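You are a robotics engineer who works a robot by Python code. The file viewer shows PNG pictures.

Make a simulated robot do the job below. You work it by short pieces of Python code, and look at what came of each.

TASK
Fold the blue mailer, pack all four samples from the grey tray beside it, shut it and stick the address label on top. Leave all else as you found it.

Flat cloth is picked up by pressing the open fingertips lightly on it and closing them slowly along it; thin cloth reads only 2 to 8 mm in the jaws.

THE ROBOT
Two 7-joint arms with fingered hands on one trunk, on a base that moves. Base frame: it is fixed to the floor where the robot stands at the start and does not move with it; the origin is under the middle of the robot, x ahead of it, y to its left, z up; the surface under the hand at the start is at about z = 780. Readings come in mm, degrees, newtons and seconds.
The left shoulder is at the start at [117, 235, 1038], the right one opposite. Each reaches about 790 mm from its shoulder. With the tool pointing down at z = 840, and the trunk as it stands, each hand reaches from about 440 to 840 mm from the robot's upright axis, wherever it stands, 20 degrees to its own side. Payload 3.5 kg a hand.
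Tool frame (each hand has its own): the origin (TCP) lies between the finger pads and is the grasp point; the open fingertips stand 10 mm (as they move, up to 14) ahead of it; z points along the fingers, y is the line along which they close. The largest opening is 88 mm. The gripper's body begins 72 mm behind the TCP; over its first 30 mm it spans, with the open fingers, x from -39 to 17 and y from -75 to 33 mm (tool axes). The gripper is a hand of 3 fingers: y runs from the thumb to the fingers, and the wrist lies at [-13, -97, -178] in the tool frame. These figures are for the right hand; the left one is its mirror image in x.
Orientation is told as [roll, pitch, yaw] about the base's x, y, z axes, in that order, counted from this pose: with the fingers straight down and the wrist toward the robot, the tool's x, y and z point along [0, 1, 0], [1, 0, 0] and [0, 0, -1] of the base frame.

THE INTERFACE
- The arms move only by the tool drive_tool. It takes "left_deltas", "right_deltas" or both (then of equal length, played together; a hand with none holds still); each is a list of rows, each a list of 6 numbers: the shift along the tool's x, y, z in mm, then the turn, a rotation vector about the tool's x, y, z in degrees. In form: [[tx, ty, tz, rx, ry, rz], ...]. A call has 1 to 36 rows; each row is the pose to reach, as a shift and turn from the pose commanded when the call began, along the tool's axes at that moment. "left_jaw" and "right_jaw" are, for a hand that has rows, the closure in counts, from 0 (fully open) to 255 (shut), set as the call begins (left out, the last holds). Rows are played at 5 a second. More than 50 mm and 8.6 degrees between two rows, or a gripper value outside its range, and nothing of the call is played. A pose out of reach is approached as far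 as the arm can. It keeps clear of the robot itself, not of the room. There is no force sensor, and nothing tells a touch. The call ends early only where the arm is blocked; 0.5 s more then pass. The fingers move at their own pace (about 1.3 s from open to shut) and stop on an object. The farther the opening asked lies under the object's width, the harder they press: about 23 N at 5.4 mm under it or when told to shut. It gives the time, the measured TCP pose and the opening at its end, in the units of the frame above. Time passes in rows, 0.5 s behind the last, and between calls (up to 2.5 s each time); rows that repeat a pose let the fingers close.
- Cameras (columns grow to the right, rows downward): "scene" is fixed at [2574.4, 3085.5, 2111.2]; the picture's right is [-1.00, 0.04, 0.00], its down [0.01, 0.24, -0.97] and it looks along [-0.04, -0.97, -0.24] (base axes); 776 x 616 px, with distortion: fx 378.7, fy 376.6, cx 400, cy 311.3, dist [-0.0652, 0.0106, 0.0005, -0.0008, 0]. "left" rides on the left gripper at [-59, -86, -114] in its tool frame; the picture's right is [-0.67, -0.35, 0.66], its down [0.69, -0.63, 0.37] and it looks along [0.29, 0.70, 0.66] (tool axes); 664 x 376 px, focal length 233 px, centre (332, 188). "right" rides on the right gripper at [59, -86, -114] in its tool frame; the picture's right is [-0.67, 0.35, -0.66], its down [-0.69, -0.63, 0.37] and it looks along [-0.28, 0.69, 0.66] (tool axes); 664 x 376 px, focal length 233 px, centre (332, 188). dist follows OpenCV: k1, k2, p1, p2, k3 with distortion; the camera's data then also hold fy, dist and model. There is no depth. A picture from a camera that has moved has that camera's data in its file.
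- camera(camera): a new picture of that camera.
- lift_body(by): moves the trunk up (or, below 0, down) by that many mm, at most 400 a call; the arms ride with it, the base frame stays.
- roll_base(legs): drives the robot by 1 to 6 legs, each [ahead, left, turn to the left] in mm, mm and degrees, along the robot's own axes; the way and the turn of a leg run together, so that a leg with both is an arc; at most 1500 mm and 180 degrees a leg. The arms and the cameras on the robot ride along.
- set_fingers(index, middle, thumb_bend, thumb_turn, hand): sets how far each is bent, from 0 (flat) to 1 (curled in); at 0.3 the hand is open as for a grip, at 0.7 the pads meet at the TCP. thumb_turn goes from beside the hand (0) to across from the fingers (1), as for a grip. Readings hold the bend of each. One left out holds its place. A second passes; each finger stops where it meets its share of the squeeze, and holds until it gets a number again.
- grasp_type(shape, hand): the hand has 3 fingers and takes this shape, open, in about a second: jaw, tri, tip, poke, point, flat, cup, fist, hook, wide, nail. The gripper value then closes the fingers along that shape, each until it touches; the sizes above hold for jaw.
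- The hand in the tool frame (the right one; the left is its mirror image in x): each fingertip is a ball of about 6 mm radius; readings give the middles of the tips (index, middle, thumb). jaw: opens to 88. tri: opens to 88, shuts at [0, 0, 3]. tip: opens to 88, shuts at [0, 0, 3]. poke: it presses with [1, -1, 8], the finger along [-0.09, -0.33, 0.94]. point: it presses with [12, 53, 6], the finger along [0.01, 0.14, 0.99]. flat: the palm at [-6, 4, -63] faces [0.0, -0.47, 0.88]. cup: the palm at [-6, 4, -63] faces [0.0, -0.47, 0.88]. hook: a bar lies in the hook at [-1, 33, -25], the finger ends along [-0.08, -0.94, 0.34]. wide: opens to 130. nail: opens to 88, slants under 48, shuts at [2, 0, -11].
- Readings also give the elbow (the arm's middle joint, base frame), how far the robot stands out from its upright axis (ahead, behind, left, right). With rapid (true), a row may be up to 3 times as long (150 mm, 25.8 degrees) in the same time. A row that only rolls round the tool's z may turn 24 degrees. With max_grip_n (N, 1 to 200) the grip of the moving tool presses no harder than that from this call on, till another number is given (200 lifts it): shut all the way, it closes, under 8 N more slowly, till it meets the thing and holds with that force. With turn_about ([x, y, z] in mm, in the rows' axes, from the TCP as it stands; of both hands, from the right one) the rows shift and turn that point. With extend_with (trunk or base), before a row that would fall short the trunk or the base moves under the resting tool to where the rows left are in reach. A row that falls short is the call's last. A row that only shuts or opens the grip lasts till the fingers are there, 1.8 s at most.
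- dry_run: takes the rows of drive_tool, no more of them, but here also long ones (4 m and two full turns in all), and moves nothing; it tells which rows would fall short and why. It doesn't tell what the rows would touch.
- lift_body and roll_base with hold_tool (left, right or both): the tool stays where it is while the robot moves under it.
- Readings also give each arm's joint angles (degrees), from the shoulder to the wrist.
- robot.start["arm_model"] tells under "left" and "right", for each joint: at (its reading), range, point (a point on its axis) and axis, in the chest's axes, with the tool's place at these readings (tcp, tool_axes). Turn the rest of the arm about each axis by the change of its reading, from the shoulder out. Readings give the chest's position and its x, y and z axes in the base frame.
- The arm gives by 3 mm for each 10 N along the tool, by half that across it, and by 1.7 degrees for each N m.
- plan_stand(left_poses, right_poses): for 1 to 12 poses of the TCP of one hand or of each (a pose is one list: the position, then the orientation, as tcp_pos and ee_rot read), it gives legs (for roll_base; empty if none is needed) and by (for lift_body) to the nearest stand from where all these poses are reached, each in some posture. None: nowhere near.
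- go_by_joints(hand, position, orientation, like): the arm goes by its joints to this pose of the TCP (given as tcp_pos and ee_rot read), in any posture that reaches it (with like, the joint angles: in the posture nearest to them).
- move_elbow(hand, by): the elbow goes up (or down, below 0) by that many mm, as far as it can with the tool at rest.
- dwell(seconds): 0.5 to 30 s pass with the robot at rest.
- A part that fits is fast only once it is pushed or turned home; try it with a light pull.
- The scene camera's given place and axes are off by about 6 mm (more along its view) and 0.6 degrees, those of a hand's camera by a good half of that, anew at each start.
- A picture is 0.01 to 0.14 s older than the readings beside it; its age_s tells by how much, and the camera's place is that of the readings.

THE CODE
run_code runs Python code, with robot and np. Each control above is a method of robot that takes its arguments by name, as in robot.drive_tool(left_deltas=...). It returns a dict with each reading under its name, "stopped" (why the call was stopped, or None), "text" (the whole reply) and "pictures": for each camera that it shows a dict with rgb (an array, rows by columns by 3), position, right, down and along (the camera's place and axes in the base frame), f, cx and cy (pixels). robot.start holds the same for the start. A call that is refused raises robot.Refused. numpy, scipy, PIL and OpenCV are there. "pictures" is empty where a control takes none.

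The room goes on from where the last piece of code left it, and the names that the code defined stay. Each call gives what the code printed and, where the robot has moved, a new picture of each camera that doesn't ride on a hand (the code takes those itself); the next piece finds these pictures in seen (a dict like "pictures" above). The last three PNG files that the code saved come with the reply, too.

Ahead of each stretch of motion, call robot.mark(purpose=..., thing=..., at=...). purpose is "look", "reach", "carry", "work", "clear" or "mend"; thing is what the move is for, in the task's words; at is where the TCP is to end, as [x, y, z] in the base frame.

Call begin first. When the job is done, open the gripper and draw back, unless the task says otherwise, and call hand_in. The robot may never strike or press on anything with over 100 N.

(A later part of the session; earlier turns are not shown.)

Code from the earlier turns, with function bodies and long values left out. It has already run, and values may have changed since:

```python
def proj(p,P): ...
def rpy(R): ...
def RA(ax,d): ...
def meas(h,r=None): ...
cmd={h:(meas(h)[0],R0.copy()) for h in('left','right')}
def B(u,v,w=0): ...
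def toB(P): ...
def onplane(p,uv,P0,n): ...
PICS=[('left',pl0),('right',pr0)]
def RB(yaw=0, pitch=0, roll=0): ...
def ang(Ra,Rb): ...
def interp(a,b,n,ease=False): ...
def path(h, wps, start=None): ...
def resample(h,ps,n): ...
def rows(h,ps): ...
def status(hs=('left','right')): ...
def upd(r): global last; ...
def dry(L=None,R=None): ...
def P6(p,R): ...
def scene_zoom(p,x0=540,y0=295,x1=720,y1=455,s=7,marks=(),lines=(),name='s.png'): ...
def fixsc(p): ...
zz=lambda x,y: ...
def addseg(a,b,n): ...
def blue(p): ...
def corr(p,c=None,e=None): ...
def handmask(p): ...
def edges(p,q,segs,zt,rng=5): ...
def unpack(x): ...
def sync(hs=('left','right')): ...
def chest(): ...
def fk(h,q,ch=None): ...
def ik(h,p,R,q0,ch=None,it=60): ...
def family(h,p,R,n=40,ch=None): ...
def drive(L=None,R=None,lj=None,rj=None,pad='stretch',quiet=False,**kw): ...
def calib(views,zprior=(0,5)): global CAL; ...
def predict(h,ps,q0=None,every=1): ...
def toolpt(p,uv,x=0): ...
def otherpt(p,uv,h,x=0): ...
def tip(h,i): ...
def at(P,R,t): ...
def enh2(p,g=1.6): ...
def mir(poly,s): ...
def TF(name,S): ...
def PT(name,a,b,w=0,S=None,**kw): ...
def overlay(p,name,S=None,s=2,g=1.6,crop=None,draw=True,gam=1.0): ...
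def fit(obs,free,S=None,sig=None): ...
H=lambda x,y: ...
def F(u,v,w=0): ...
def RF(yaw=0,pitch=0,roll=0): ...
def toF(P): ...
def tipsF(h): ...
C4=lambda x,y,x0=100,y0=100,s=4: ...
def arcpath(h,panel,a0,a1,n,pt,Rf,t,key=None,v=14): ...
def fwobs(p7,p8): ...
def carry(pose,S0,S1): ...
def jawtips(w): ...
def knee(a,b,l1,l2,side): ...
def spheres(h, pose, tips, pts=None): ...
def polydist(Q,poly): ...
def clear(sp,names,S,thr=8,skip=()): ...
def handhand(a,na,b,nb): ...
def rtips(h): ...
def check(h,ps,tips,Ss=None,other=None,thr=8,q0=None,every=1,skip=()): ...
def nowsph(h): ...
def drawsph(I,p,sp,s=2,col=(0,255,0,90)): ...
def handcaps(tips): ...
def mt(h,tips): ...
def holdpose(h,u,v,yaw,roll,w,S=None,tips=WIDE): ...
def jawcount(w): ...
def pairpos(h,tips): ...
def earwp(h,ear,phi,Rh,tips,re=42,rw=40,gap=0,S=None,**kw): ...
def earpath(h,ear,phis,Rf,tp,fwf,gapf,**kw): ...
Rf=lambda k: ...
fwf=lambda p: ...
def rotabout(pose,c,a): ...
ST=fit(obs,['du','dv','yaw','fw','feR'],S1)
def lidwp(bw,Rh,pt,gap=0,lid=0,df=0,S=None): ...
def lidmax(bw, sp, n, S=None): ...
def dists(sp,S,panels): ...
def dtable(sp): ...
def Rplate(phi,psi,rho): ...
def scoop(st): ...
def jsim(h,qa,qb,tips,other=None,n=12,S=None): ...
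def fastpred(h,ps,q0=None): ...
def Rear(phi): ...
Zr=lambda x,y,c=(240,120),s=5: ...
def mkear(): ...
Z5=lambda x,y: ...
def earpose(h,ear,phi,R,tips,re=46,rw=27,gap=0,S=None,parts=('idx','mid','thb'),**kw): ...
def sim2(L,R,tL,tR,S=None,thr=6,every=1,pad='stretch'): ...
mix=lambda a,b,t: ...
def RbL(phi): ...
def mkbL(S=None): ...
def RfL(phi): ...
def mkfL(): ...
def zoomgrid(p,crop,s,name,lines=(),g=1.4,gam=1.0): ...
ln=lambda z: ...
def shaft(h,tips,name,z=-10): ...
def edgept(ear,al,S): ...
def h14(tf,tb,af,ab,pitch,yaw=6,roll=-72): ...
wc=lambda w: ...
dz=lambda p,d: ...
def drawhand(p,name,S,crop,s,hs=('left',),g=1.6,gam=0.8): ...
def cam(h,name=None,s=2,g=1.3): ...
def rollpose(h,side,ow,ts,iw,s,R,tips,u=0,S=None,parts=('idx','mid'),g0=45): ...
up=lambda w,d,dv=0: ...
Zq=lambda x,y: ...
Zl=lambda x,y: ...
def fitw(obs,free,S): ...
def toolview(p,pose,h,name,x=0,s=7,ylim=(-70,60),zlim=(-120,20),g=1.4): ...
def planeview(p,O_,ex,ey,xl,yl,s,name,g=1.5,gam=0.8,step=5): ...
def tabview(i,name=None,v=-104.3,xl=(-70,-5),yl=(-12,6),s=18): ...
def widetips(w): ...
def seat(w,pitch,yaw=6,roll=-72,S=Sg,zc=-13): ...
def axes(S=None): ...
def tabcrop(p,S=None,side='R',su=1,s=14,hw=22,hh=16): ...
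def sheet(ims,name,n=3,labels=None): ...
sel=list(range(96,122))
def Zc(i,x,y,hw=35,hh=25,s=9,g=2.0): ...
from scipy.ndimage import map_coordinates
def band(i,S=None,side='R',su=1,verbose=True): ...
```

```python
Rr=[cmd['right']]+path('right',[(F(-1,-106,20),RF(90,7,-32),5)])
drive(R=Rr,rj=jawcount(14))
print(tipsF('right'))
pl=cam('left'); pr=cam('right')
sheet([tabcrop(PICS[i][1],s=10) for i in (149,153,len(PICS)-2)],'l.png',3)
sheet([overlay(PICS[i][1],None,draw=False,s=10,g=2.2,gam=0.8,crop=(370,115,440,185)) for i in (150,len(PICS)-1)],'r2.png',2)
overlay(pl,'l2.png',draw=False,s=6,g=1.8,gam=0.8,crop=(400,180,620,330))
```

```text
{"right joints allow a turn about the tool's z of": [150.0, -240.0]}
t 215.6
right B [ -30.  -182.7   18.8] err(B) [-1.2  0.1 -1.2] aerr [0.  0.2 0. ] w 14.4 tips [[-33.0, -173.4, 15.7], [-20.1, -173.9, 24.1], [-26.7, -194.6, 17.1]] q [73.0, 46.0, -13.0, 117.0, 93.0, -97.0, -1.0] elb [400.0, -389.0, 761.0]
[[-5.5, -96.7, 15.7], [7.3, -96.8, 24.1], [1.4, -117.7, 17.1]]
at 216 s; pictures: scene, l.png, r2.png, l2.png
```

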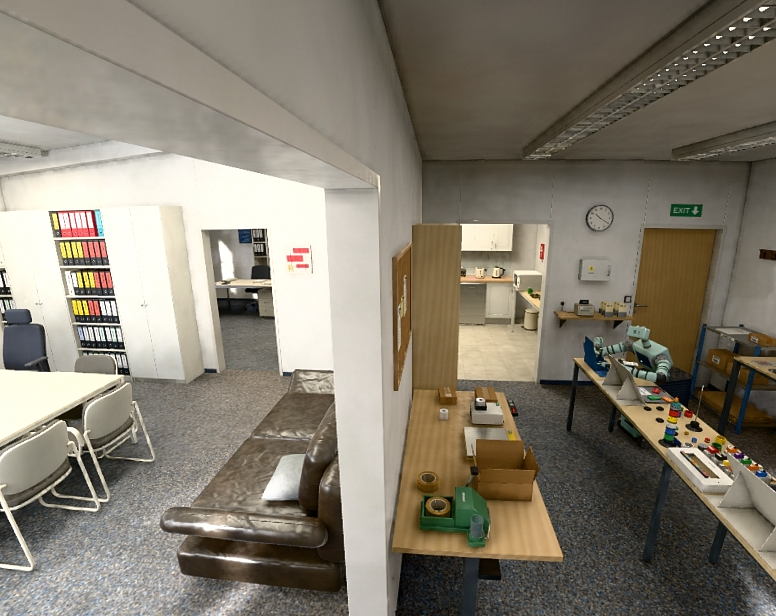

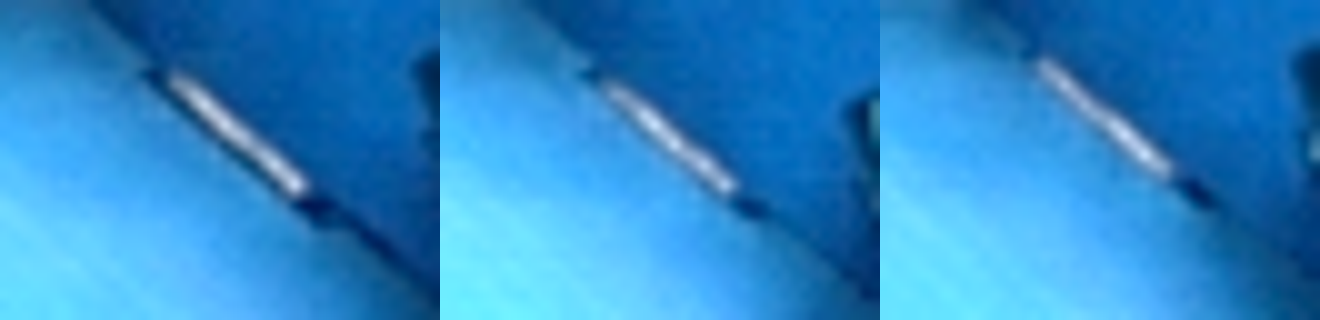

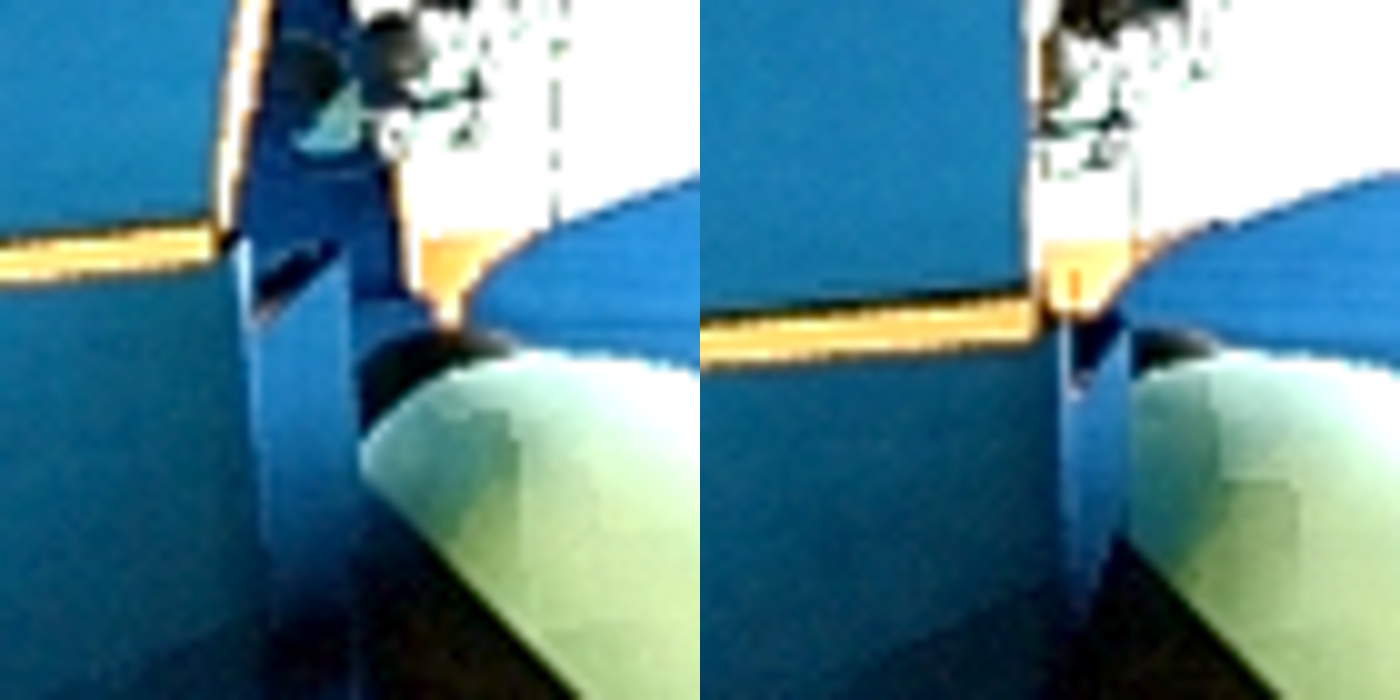

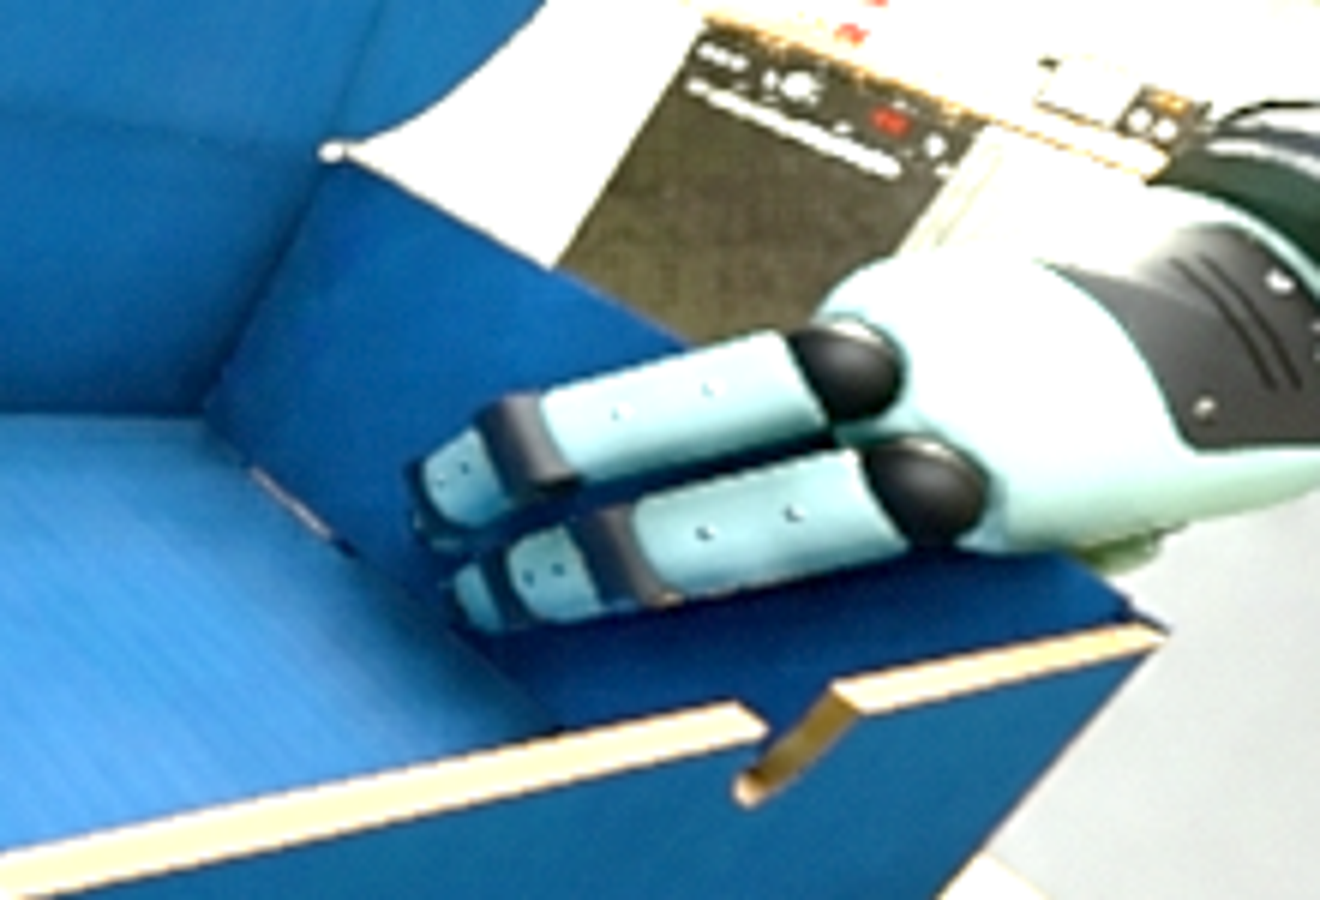

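```python
Rr=path('right',[(F(-1,-104.5,27),RF(90,7,-32),2.5)])
drive(R=Rr,rj=jawcount(18))
print(tipsF('right'))
pl=cam('left'); pr=cam('right')
sheet([tabcrop(PICS[i][1],s=10) for i in (149,155,len(PICS)-2)],'l.png',3)
sheet([overlay(PICS[i][1],None,draw=False,s=10,g=2.2,gam=0.8,crop=(360,115,430,185)) for i in (150,len(PICS)-1)],'r2.png',2)
overlay(pl,'l2.png',draw=False,s=6,g=1.8,gam=0.8,crop=(400,180,620,330))
```

```text
{"right joints allow a turn about the tool's z of": [150.0, -240.0]}
t 216.7
right B [ -29.5 -182.4   27.1] err(B) [-0.8 -1.1  0.1] aerr [0.1 0.1 0. ] w 18.1 tips [[-33.4, -172.1, 25.1], [-19.6, -172.7, 31.7], [-26.3, -195.9, 26.7]] q [74.0, 47.0, -13.0, 117.0, 93.0, -98.0, -0.0] elb [401.0, -382.0, 765.0]
[[-6.0, -95.5, 25.1], [7.8, -95.6, 31.7], [1.8, -119.0, 26.7]]
at 217 s; pictures: scene, l.png, r2.png, l2.png
```

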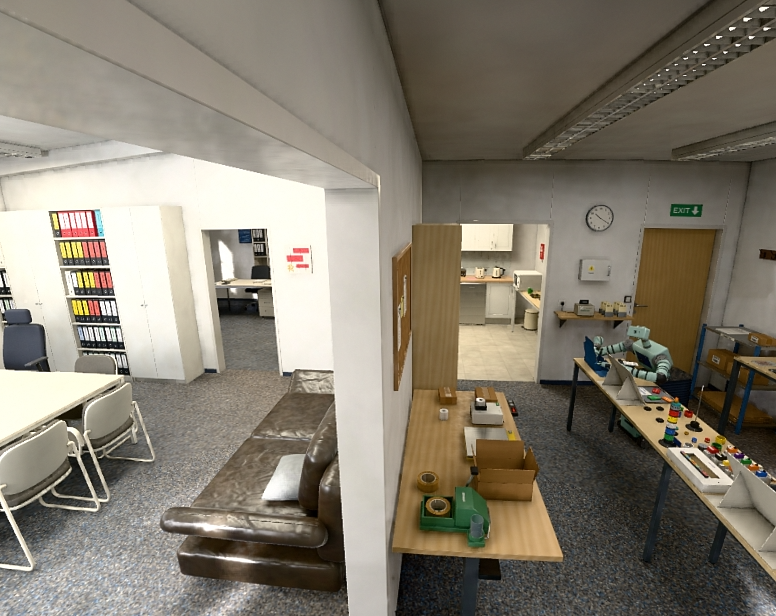

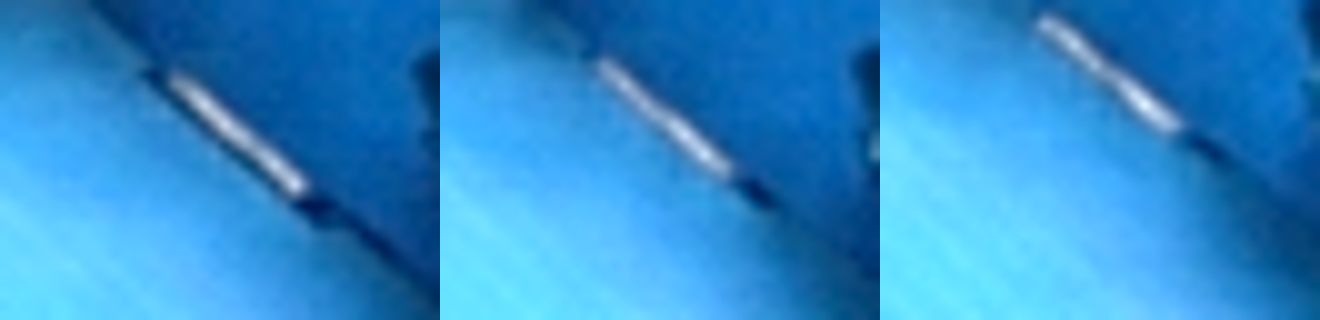

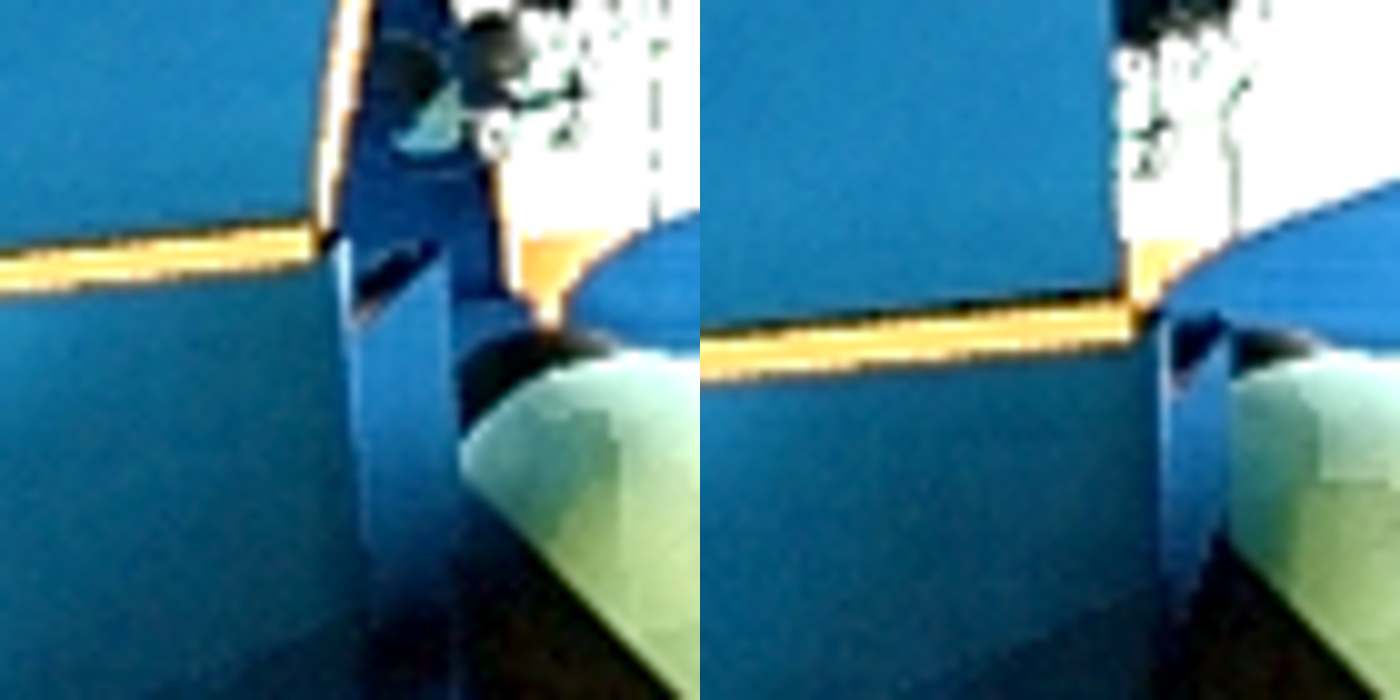

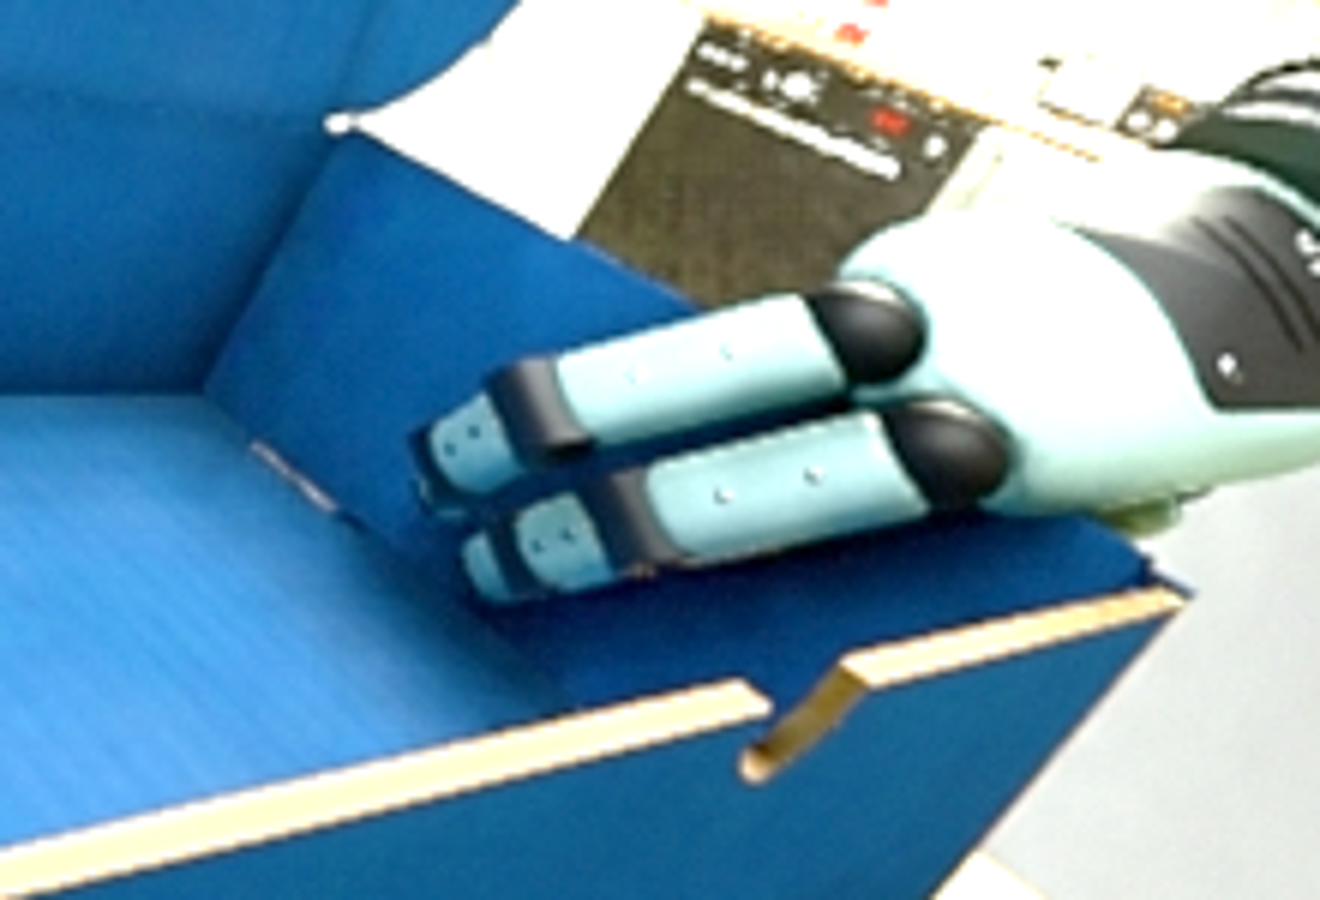

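```python
C=B(0,370,110); out=[]
for i,(h,p) in enumerate(PICS):
    uv,z=proj(p,C[None]); uv=uv[0] if uv.ndim>1 else uv
    if z[0]>0 and 40<uv[0]<624 and 30<uv[1]<346: out.append((round(float(np.linalg.norm(C-p['position']))),i,h[0],uv.round().tolist()))
print(sorted(out)[:12])
sel=[o[1] for o in sorted(out)[:6]]
sheet([overlay(PICS[i][1],None,draw=False,s=1,g=1.0) for i in sel],'l.png',2,sel)
```

```text
[(411, 2, 'l', [241.0, 183.0]), (460, 0, 'l', [292.0, 205.0]), (649, 117, 'r', [444.0, 39.0]), (650, 113, 'r', [443.0, 39.0]), (650, 115, 'r', [444.0, 38.0]), (652, 140, 'r', [409.0, 54.0]), (653, 129, 'r', [449.0, 47.0]), (653, 133, 'r', [409.0, 54.0]), (653, 135, 'r', [409.0, 54.0]), (653, 138, 'r', [409.0, 54.0]), (653, 142, 'r', [409.0, 54.0]), (653, 144, 'r', [409.0, 54.0])]
at 217 s; pictures: l.png
```

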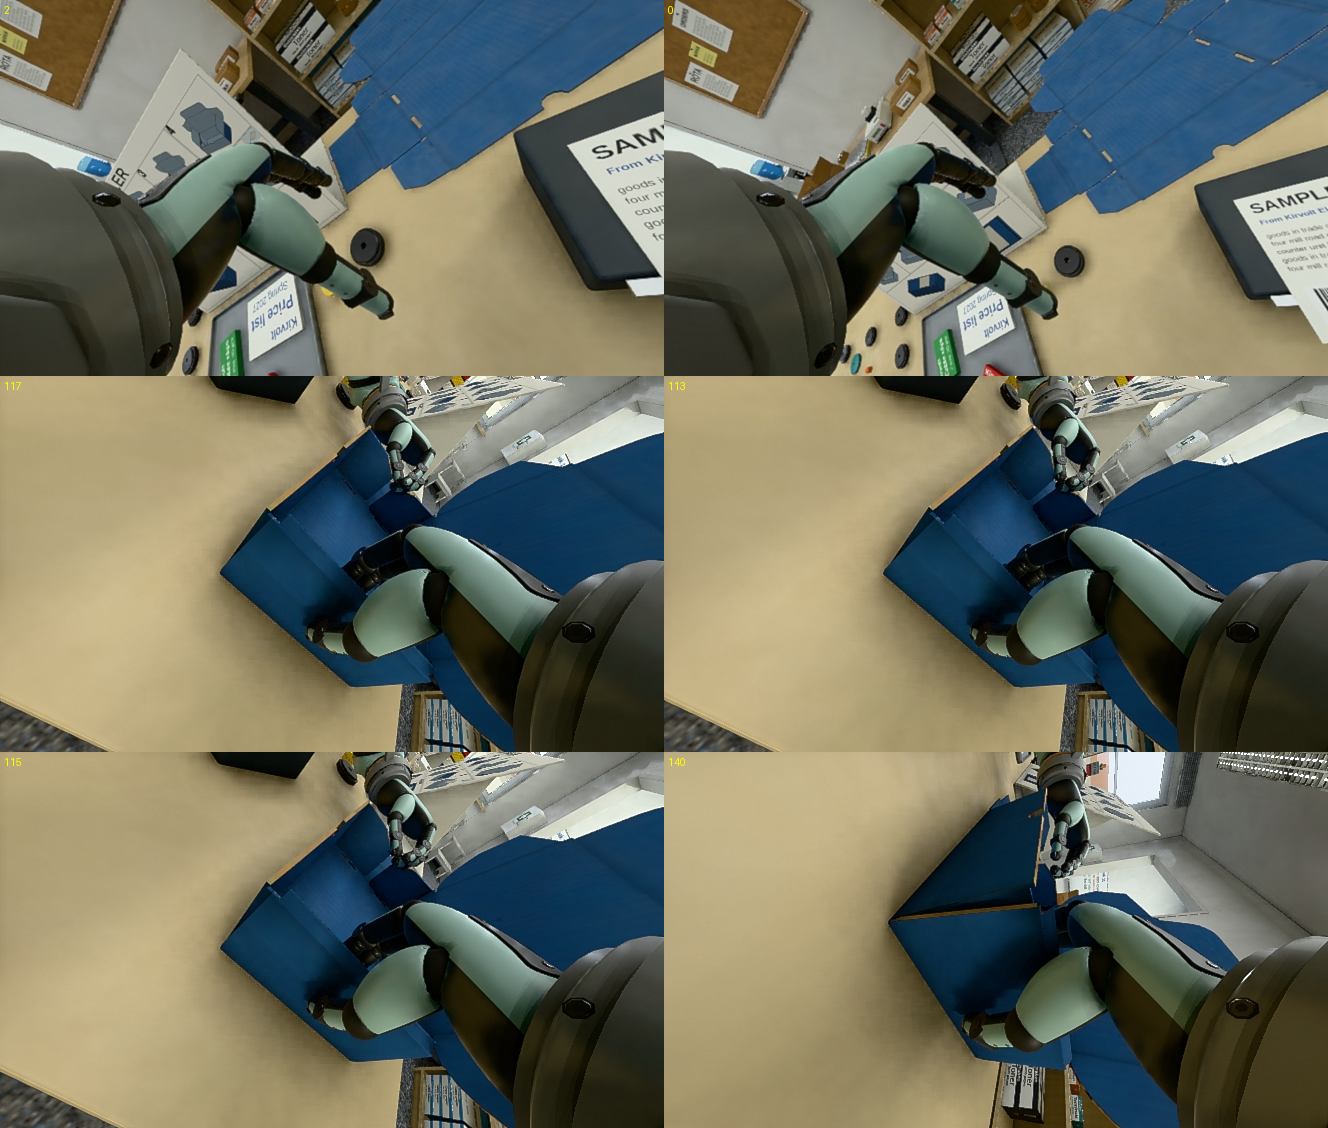

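```python
robot.mark(purpose='mend',thing='blue mailer: latch right inner wall',at=F(-1,-107,13).round().tolist())
Rr=path('right',[(F(-1,-106,13),RF(90,4,-32),4)])
drive(R=Rr)
print(tipsF('right'))
pl=cam('left'); pr=cam('right')
Rr=path('right',[(F(-1,-107,12.5),RF(90,4,-32),0.5)])
drive(R=Rr,rj=255,max_grip_n=7.5)
print(tipsF('right'))
pl=cam('left'); pr=cam('right'); n=len(PICS)
sheet([tabcrop(PICS[i][1],s=10) for i in (153,n-4,n-2)],'l.png',3)
sheet([overlay(PICS[i][1],None,draw=False,s=8,g=2.2,gam=0.8,crop=(385,110,440,190)) for i in (154,n-3,n-1)],'r2.png',3)
overlay(pl,'l2.png',draw=False,s=6,g=1.8,gam=0.8,crop=(400,180,620,330))
```

```text
{"right joints allow a turn about the tool's z of": [150.0, -240.0]}
t 218.0
right B [ -29.8 -182.6   15.3] err(B) [-1.   0.2  2.3] aerr [ 0.2  0.5 -0.1] w 16.1 tips [[-31.2, -174.4, 12.0], [-19.9, -172.7, 19.3], [-25.2, -194.2, 16.4]] q [75.0, 47.0, -15.0, 116.0, 93.0, -99.0, 0.0] elb [407.0, -386.0, 767.0]
[[-3.7, -97.7, 12.0], [7.6, -95.6, 19.3], [2.9, -117.3, 16.4]]
{"right joints allow a turn about the tool's z of": [150.0, -240.0]}
t 219.1
right B [ -29.4 -182.8   15.2] err(B) [-0.7  1.   2.7] aerr [-0.1  0.5 -0.1] w 10.7 tips [[-32.2, -173.1, 11.4], [-20.4, -174.2, 19.2], [-28.8, -194.6, 13.0]] q [75.0, 47.0, -15.0, 116.0, 93.0, -99.0, 0.0] elb [405.0, -388.0, 764.0]
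[[-4.7, -96.4, 11.4], [7.1, -97.1, 19.2], [-0.7, -117.8, 13.0]]
at 219 s; pictures: scene, l.png, r2.png, l2.png
```

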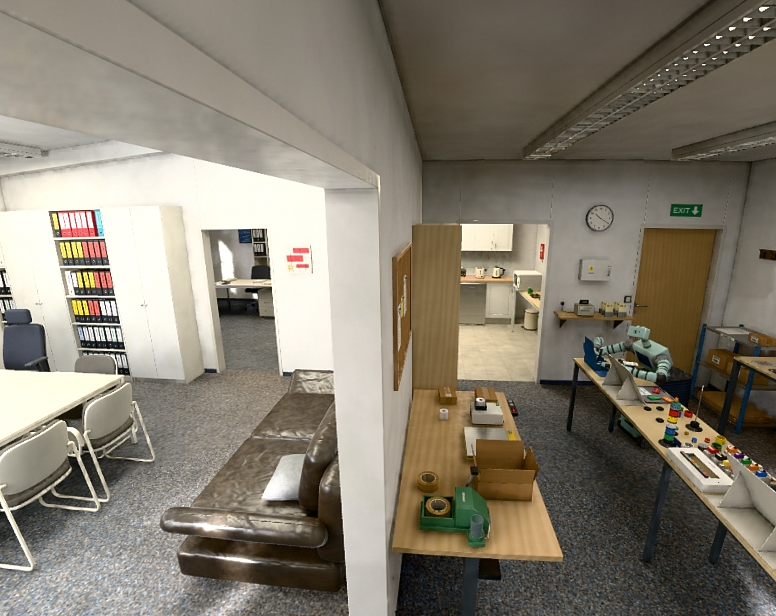

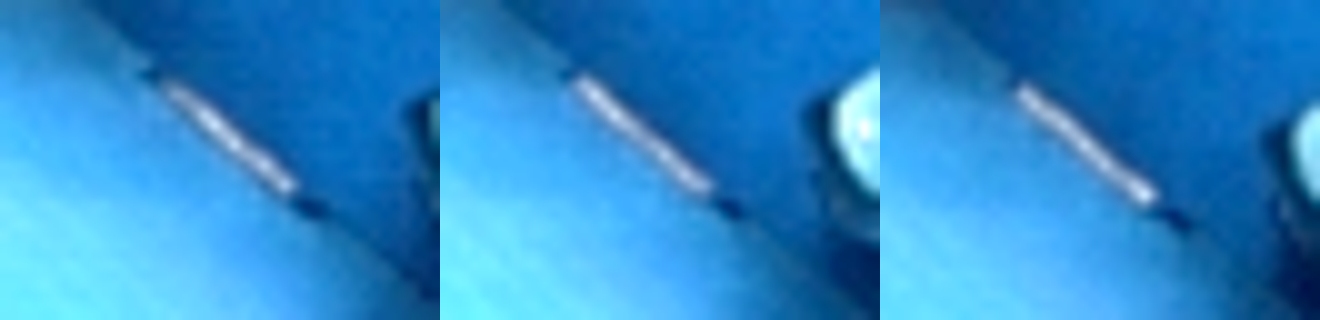

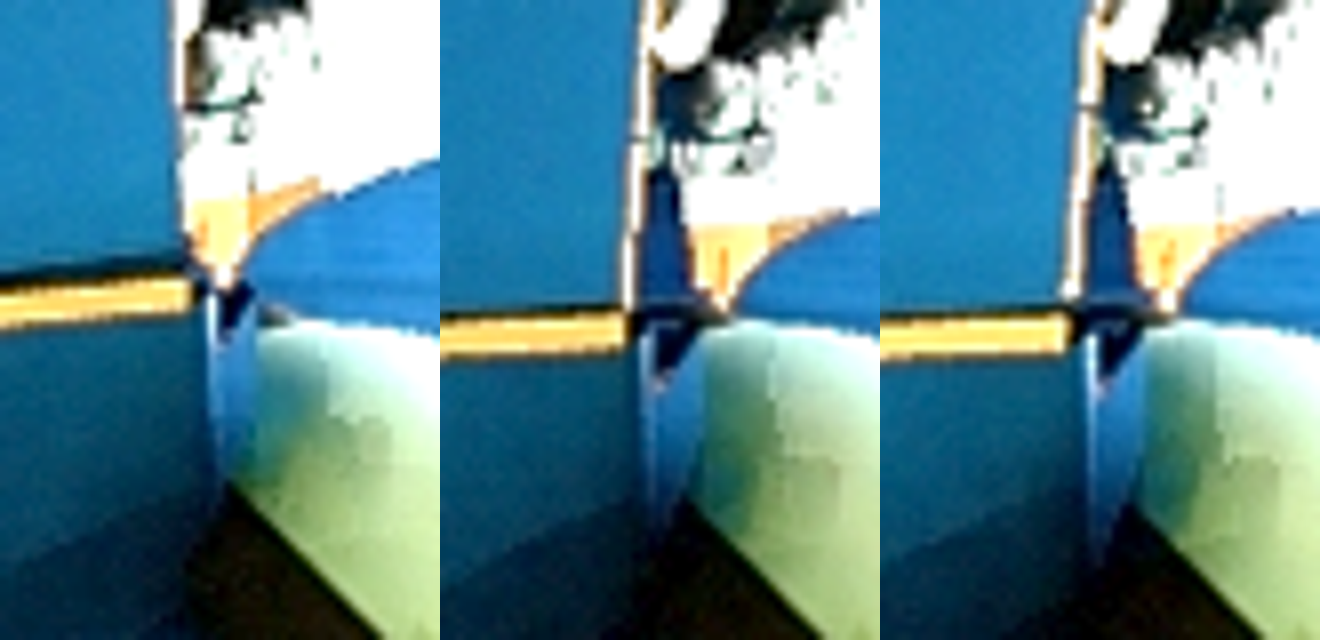

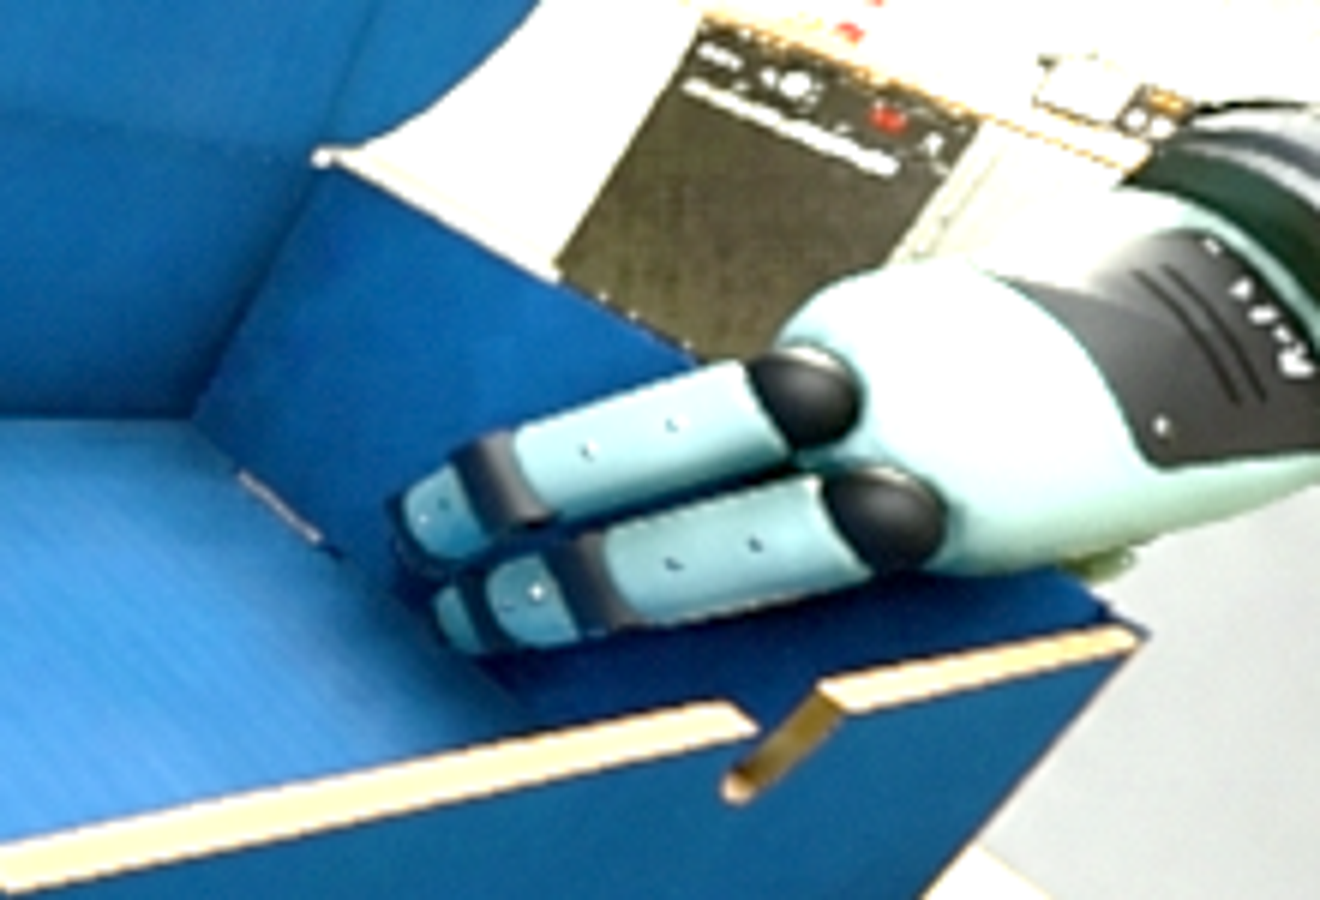

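```python
Rr=path('right',[(F(-1,-107.7,12.5),RF(90,4,-32),0.4)])
drive(R=Rr,rj=255,max_grip_n=14)
print(tipsF('right'))
pl=cam('left'); pr=cam('right'); n=len(PICS)
sheet([tabcrop(PICS[i][1],s=10) for i in (153,n-4,n-2)],'l.png',3)
sheet([overlay(PICS[i][1],None,draw=False,s=8,g=2.2,gam=0.8,crop=(385,110,440,190)) for i in (154,n-3,n-1)],'r2.png',3)
band(n-4); band(n-2)
```

```text
{"right joints allow a turn about the tool's z of": [150.0, -240.0]}
t 220.0
right B [ -28.9 -183.8   15.2] err(B) [-0.1  0.7  2.7] aerr [-0.3  0.7 -0.4] w 9.3 tips [[-31.5, -177.8, 12.3], [-19.8, -176.4, 19.3], [-28.3, -193.3, 12.3]] q [75.0, 48.0, -15.0, 116.0, 93.0, -99.0, 0.0] elb [406.0, -386.0, 768.0]
[[-3.9, -101.1, 12.3], [7.7, -99.3, 19.3], [-0.3, -116.4, 12.3]]
161 c [446.6 264.5] int red/wallB 1.35 peak 0.78 
   B [2.76, 2.69, 2.61, 2.52, 2.41, 2.24, 1.97, 1.71, 1.7, 1.97, 2.1, 1.71, 1.14, 0.8, 0.74, 0.82, 0.9, 0.95, 0.99, 1.02, 1.04] 
   gap [1.89, 1.77, 1.64, 1.49, 1.34, 1.23, 1.12, 1.04, 0.96, 0.91, 0.88, 0.84, 0.8, 0.78, 0.8, 0.84, 0.85, 0.84, 0.82, 0.82, 0.83]
163 c [445.7 263. ] int red/wallB 0.98 peak 0.56 
   B [2.74, 2.66, 2.6, 2.56, 2.47, 2.27, 1.94, 1.53, 1.34, 1.51, 1.68, 1.46, 1.04, 0.77, 0.73, 0.81, 0.9, 0.96, 1.0, 1.02, 1.03] 
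   gap [2.1, 1.96, 1.85, 1.75, 1.65, 1.54, 1.4, 1.26, 1.16, 1.1, 1.02, 0.89, 0.77, 0.76, 0.86, 0.98, 1.05, 1.08, 1.06, 1.04, 1.03]
at 220 s; pictures: scene, l.png, r2.png
```

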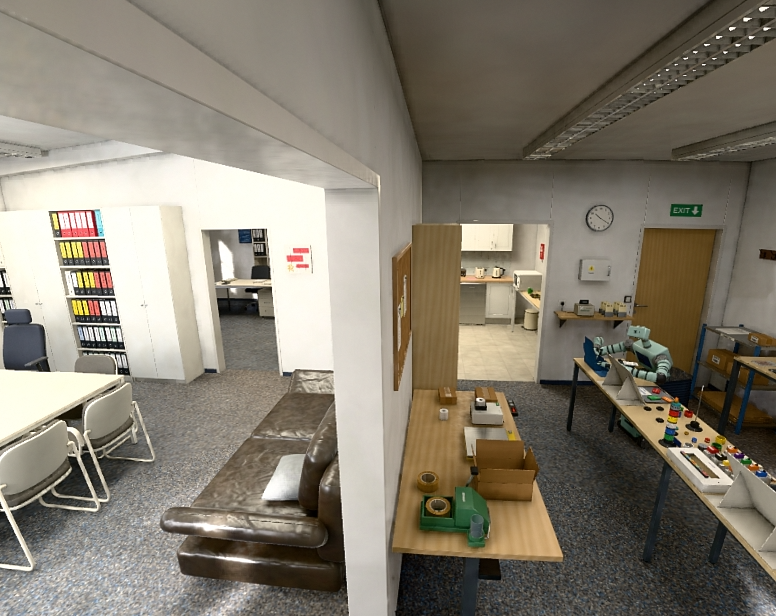

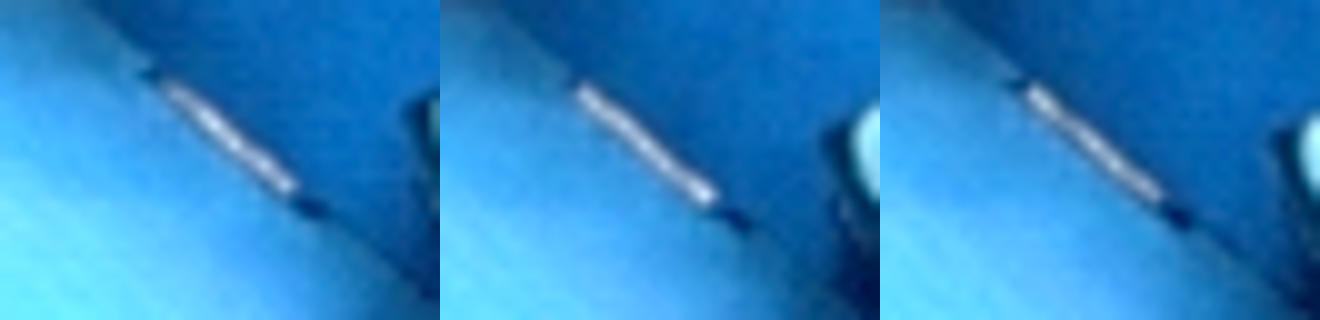

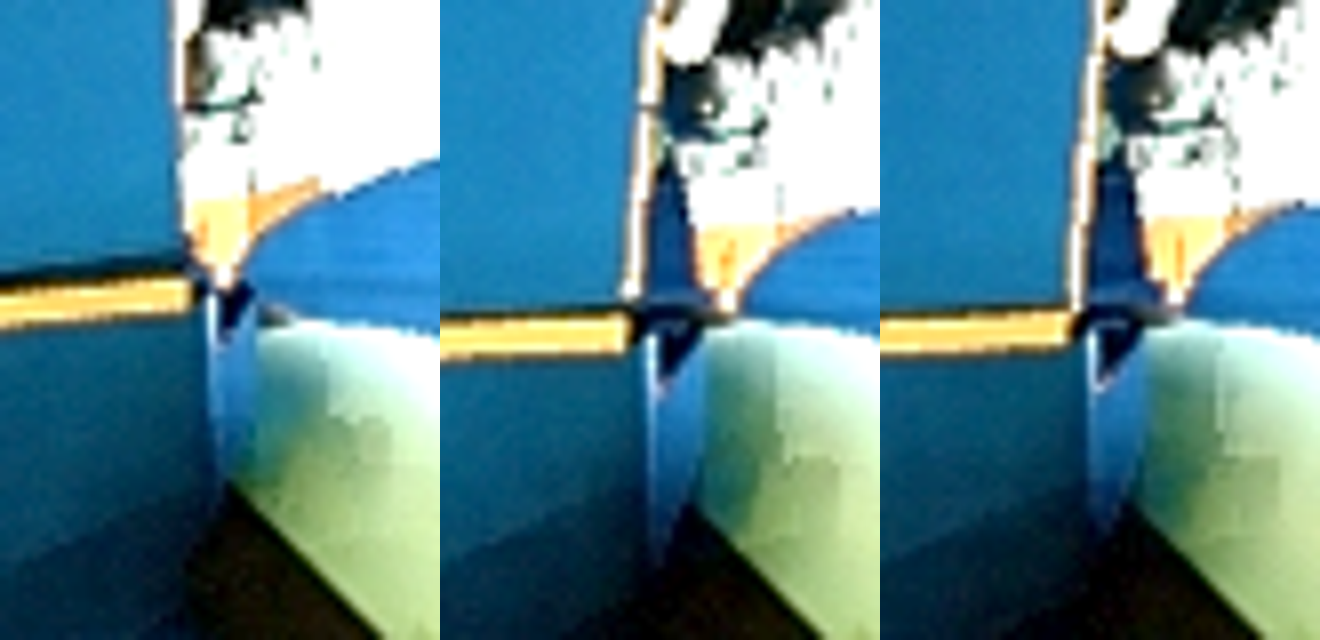

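```python
Rr=path('right',[(F(-0.5,-107.5,0),RF(90,5,-33),4)]); Rr+=[Rr[-1]]
drive(R=Rr)
print(tipsF('right'))
pl=cam('left'); pr=cam('right')
Rr=[cmd['right']]+path('right',[(F(-1,-103,25),RF(90,5,-32),6)])
L=path('left',[(cmd['left'][0]+[0,0,2.5],None,1)])
drive(R=Rr,L=L,rj=jawcount(27))
print(tipsF('right'))
pl=cam('left'); pr=cam('right'); n=len(PICS)
sheet([tabcrop(PICS[i][1],s=10) for i in (163,n-4,n-2)],'l.png',3)
sheet([overlay(PICS[i][1],None,draw=False,s=8,g=2.2,gam=0.8,crop=(375,110,430,190)) for i in (164,n-3,n-1)],'r2.png',3)
overlay(pl,'l2.png',draw=False,s=6,g=1.8,gam=0.8,crop=(400,180,620,330))
band(n-4); band(n-2)
```

```text
{"right joints allow a turn about the tool's z of": [140.0, -240.0]}
t 221.3
right B [ -32.9 -182.9   11.9] err(B) [-4.6  1.5 11.9] aerr [-0.1  2.4 -1. ] w 8.4 tips [[-36.4, -176.4, 8.9], [-23.7, -177.0, 15.5], [-29.2, -193.8, 10.6]] q [74.0, 47.0, -15.0, 116.0, 93.0, -98.0, 1.0] elb [405.0, -389.0, 766.0]
[[-8.9, -99.8, 8.9], [3.9, -100.0, 15.5], [-1.1, -117.0, 10.6]]
{"left joints allow a turn about the tool's z of": [100.0, -120.0], "right joints allow a turn about the tool's z of": [150.0, -240.0]}
t 224.0
left B [-18.1  14.4  61.3] err(B) [1.7 0.4 2.9] aerr [ 0.2 -0.5 -0. ] w 9.8 tips [[-9.7, 9.9, 66.9], [-5.7, 15.3, 55.1], [-27.4, 11.5, 59.1]] q [83.0, 74.0, -51.0, 105.0, 126.0, -11.0, 31.0] elb [374.0, 464.0, 858.0]
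right B [ -28.2 -179.6   24.9] err(B) [ 0.5  0.3 -0.1] aerr [-0.  -0.1 -0.1] w 28.3 tips [[-30.0, -159.3, 21.9], [-18.4, -161.0, 28.8], [-27.3, -199.2, 21.3]] q [76.0, 47.0, -14.0, 116.0, 93.0, -99.0, 1.0] elb [408.0, -384.0, 771.0]
[[-3.0, -82.5, 21.9], [8.7, -83.9, 28.8], [1.0, -122.3, 21.3]]
165 c [448.3 265.7] int red/wallB 0.94 peak 0.56 
   B [2.65, 2.55, 2.48, 2.42, 2.33, 2.14, 1.82, 1.46, 1.3, 1.46, 1.6, 1.36, 0.96, 0.72, 0.7, 0.78, 0.87, 0.93, 0.98, 1.03, 1.06] 
   gap [1.59, 1.52, 1.46, 1.39, 1.31, 1.22, 1.13, 1.04, 0.96, 0.9, 0.84, 0.76, 0.65, 0.6, 0.63, 0.7, 0.75, 0.75, 0.74, 0.71, 0.66]
167 c [439.2 262.8] int red/wallB 3.13 peak 1.7 
   B [0.35, 0.28, 0.23, 0.19, 0.16, 0.13, 0.17, 0.43, 1.03, 1.89, 2.42, 2.18, 1.48, 0.92, 0.71, 0.75, 0.86, 0.94, 0.99, 1.02, 1.04] 
   gap [0.4, 0.33, 0.27, 0.22, 0.19, 0.16, 0.15, 0.14, 0.13, 0.13, 0.13, 0.16, 0.24, 0.39, 0.58, 0.73, 0.8, 0.84, 0.87, 0.89, 0.88]
at 224 s; pictures: scene, l.png, r2.png, l2.png
```

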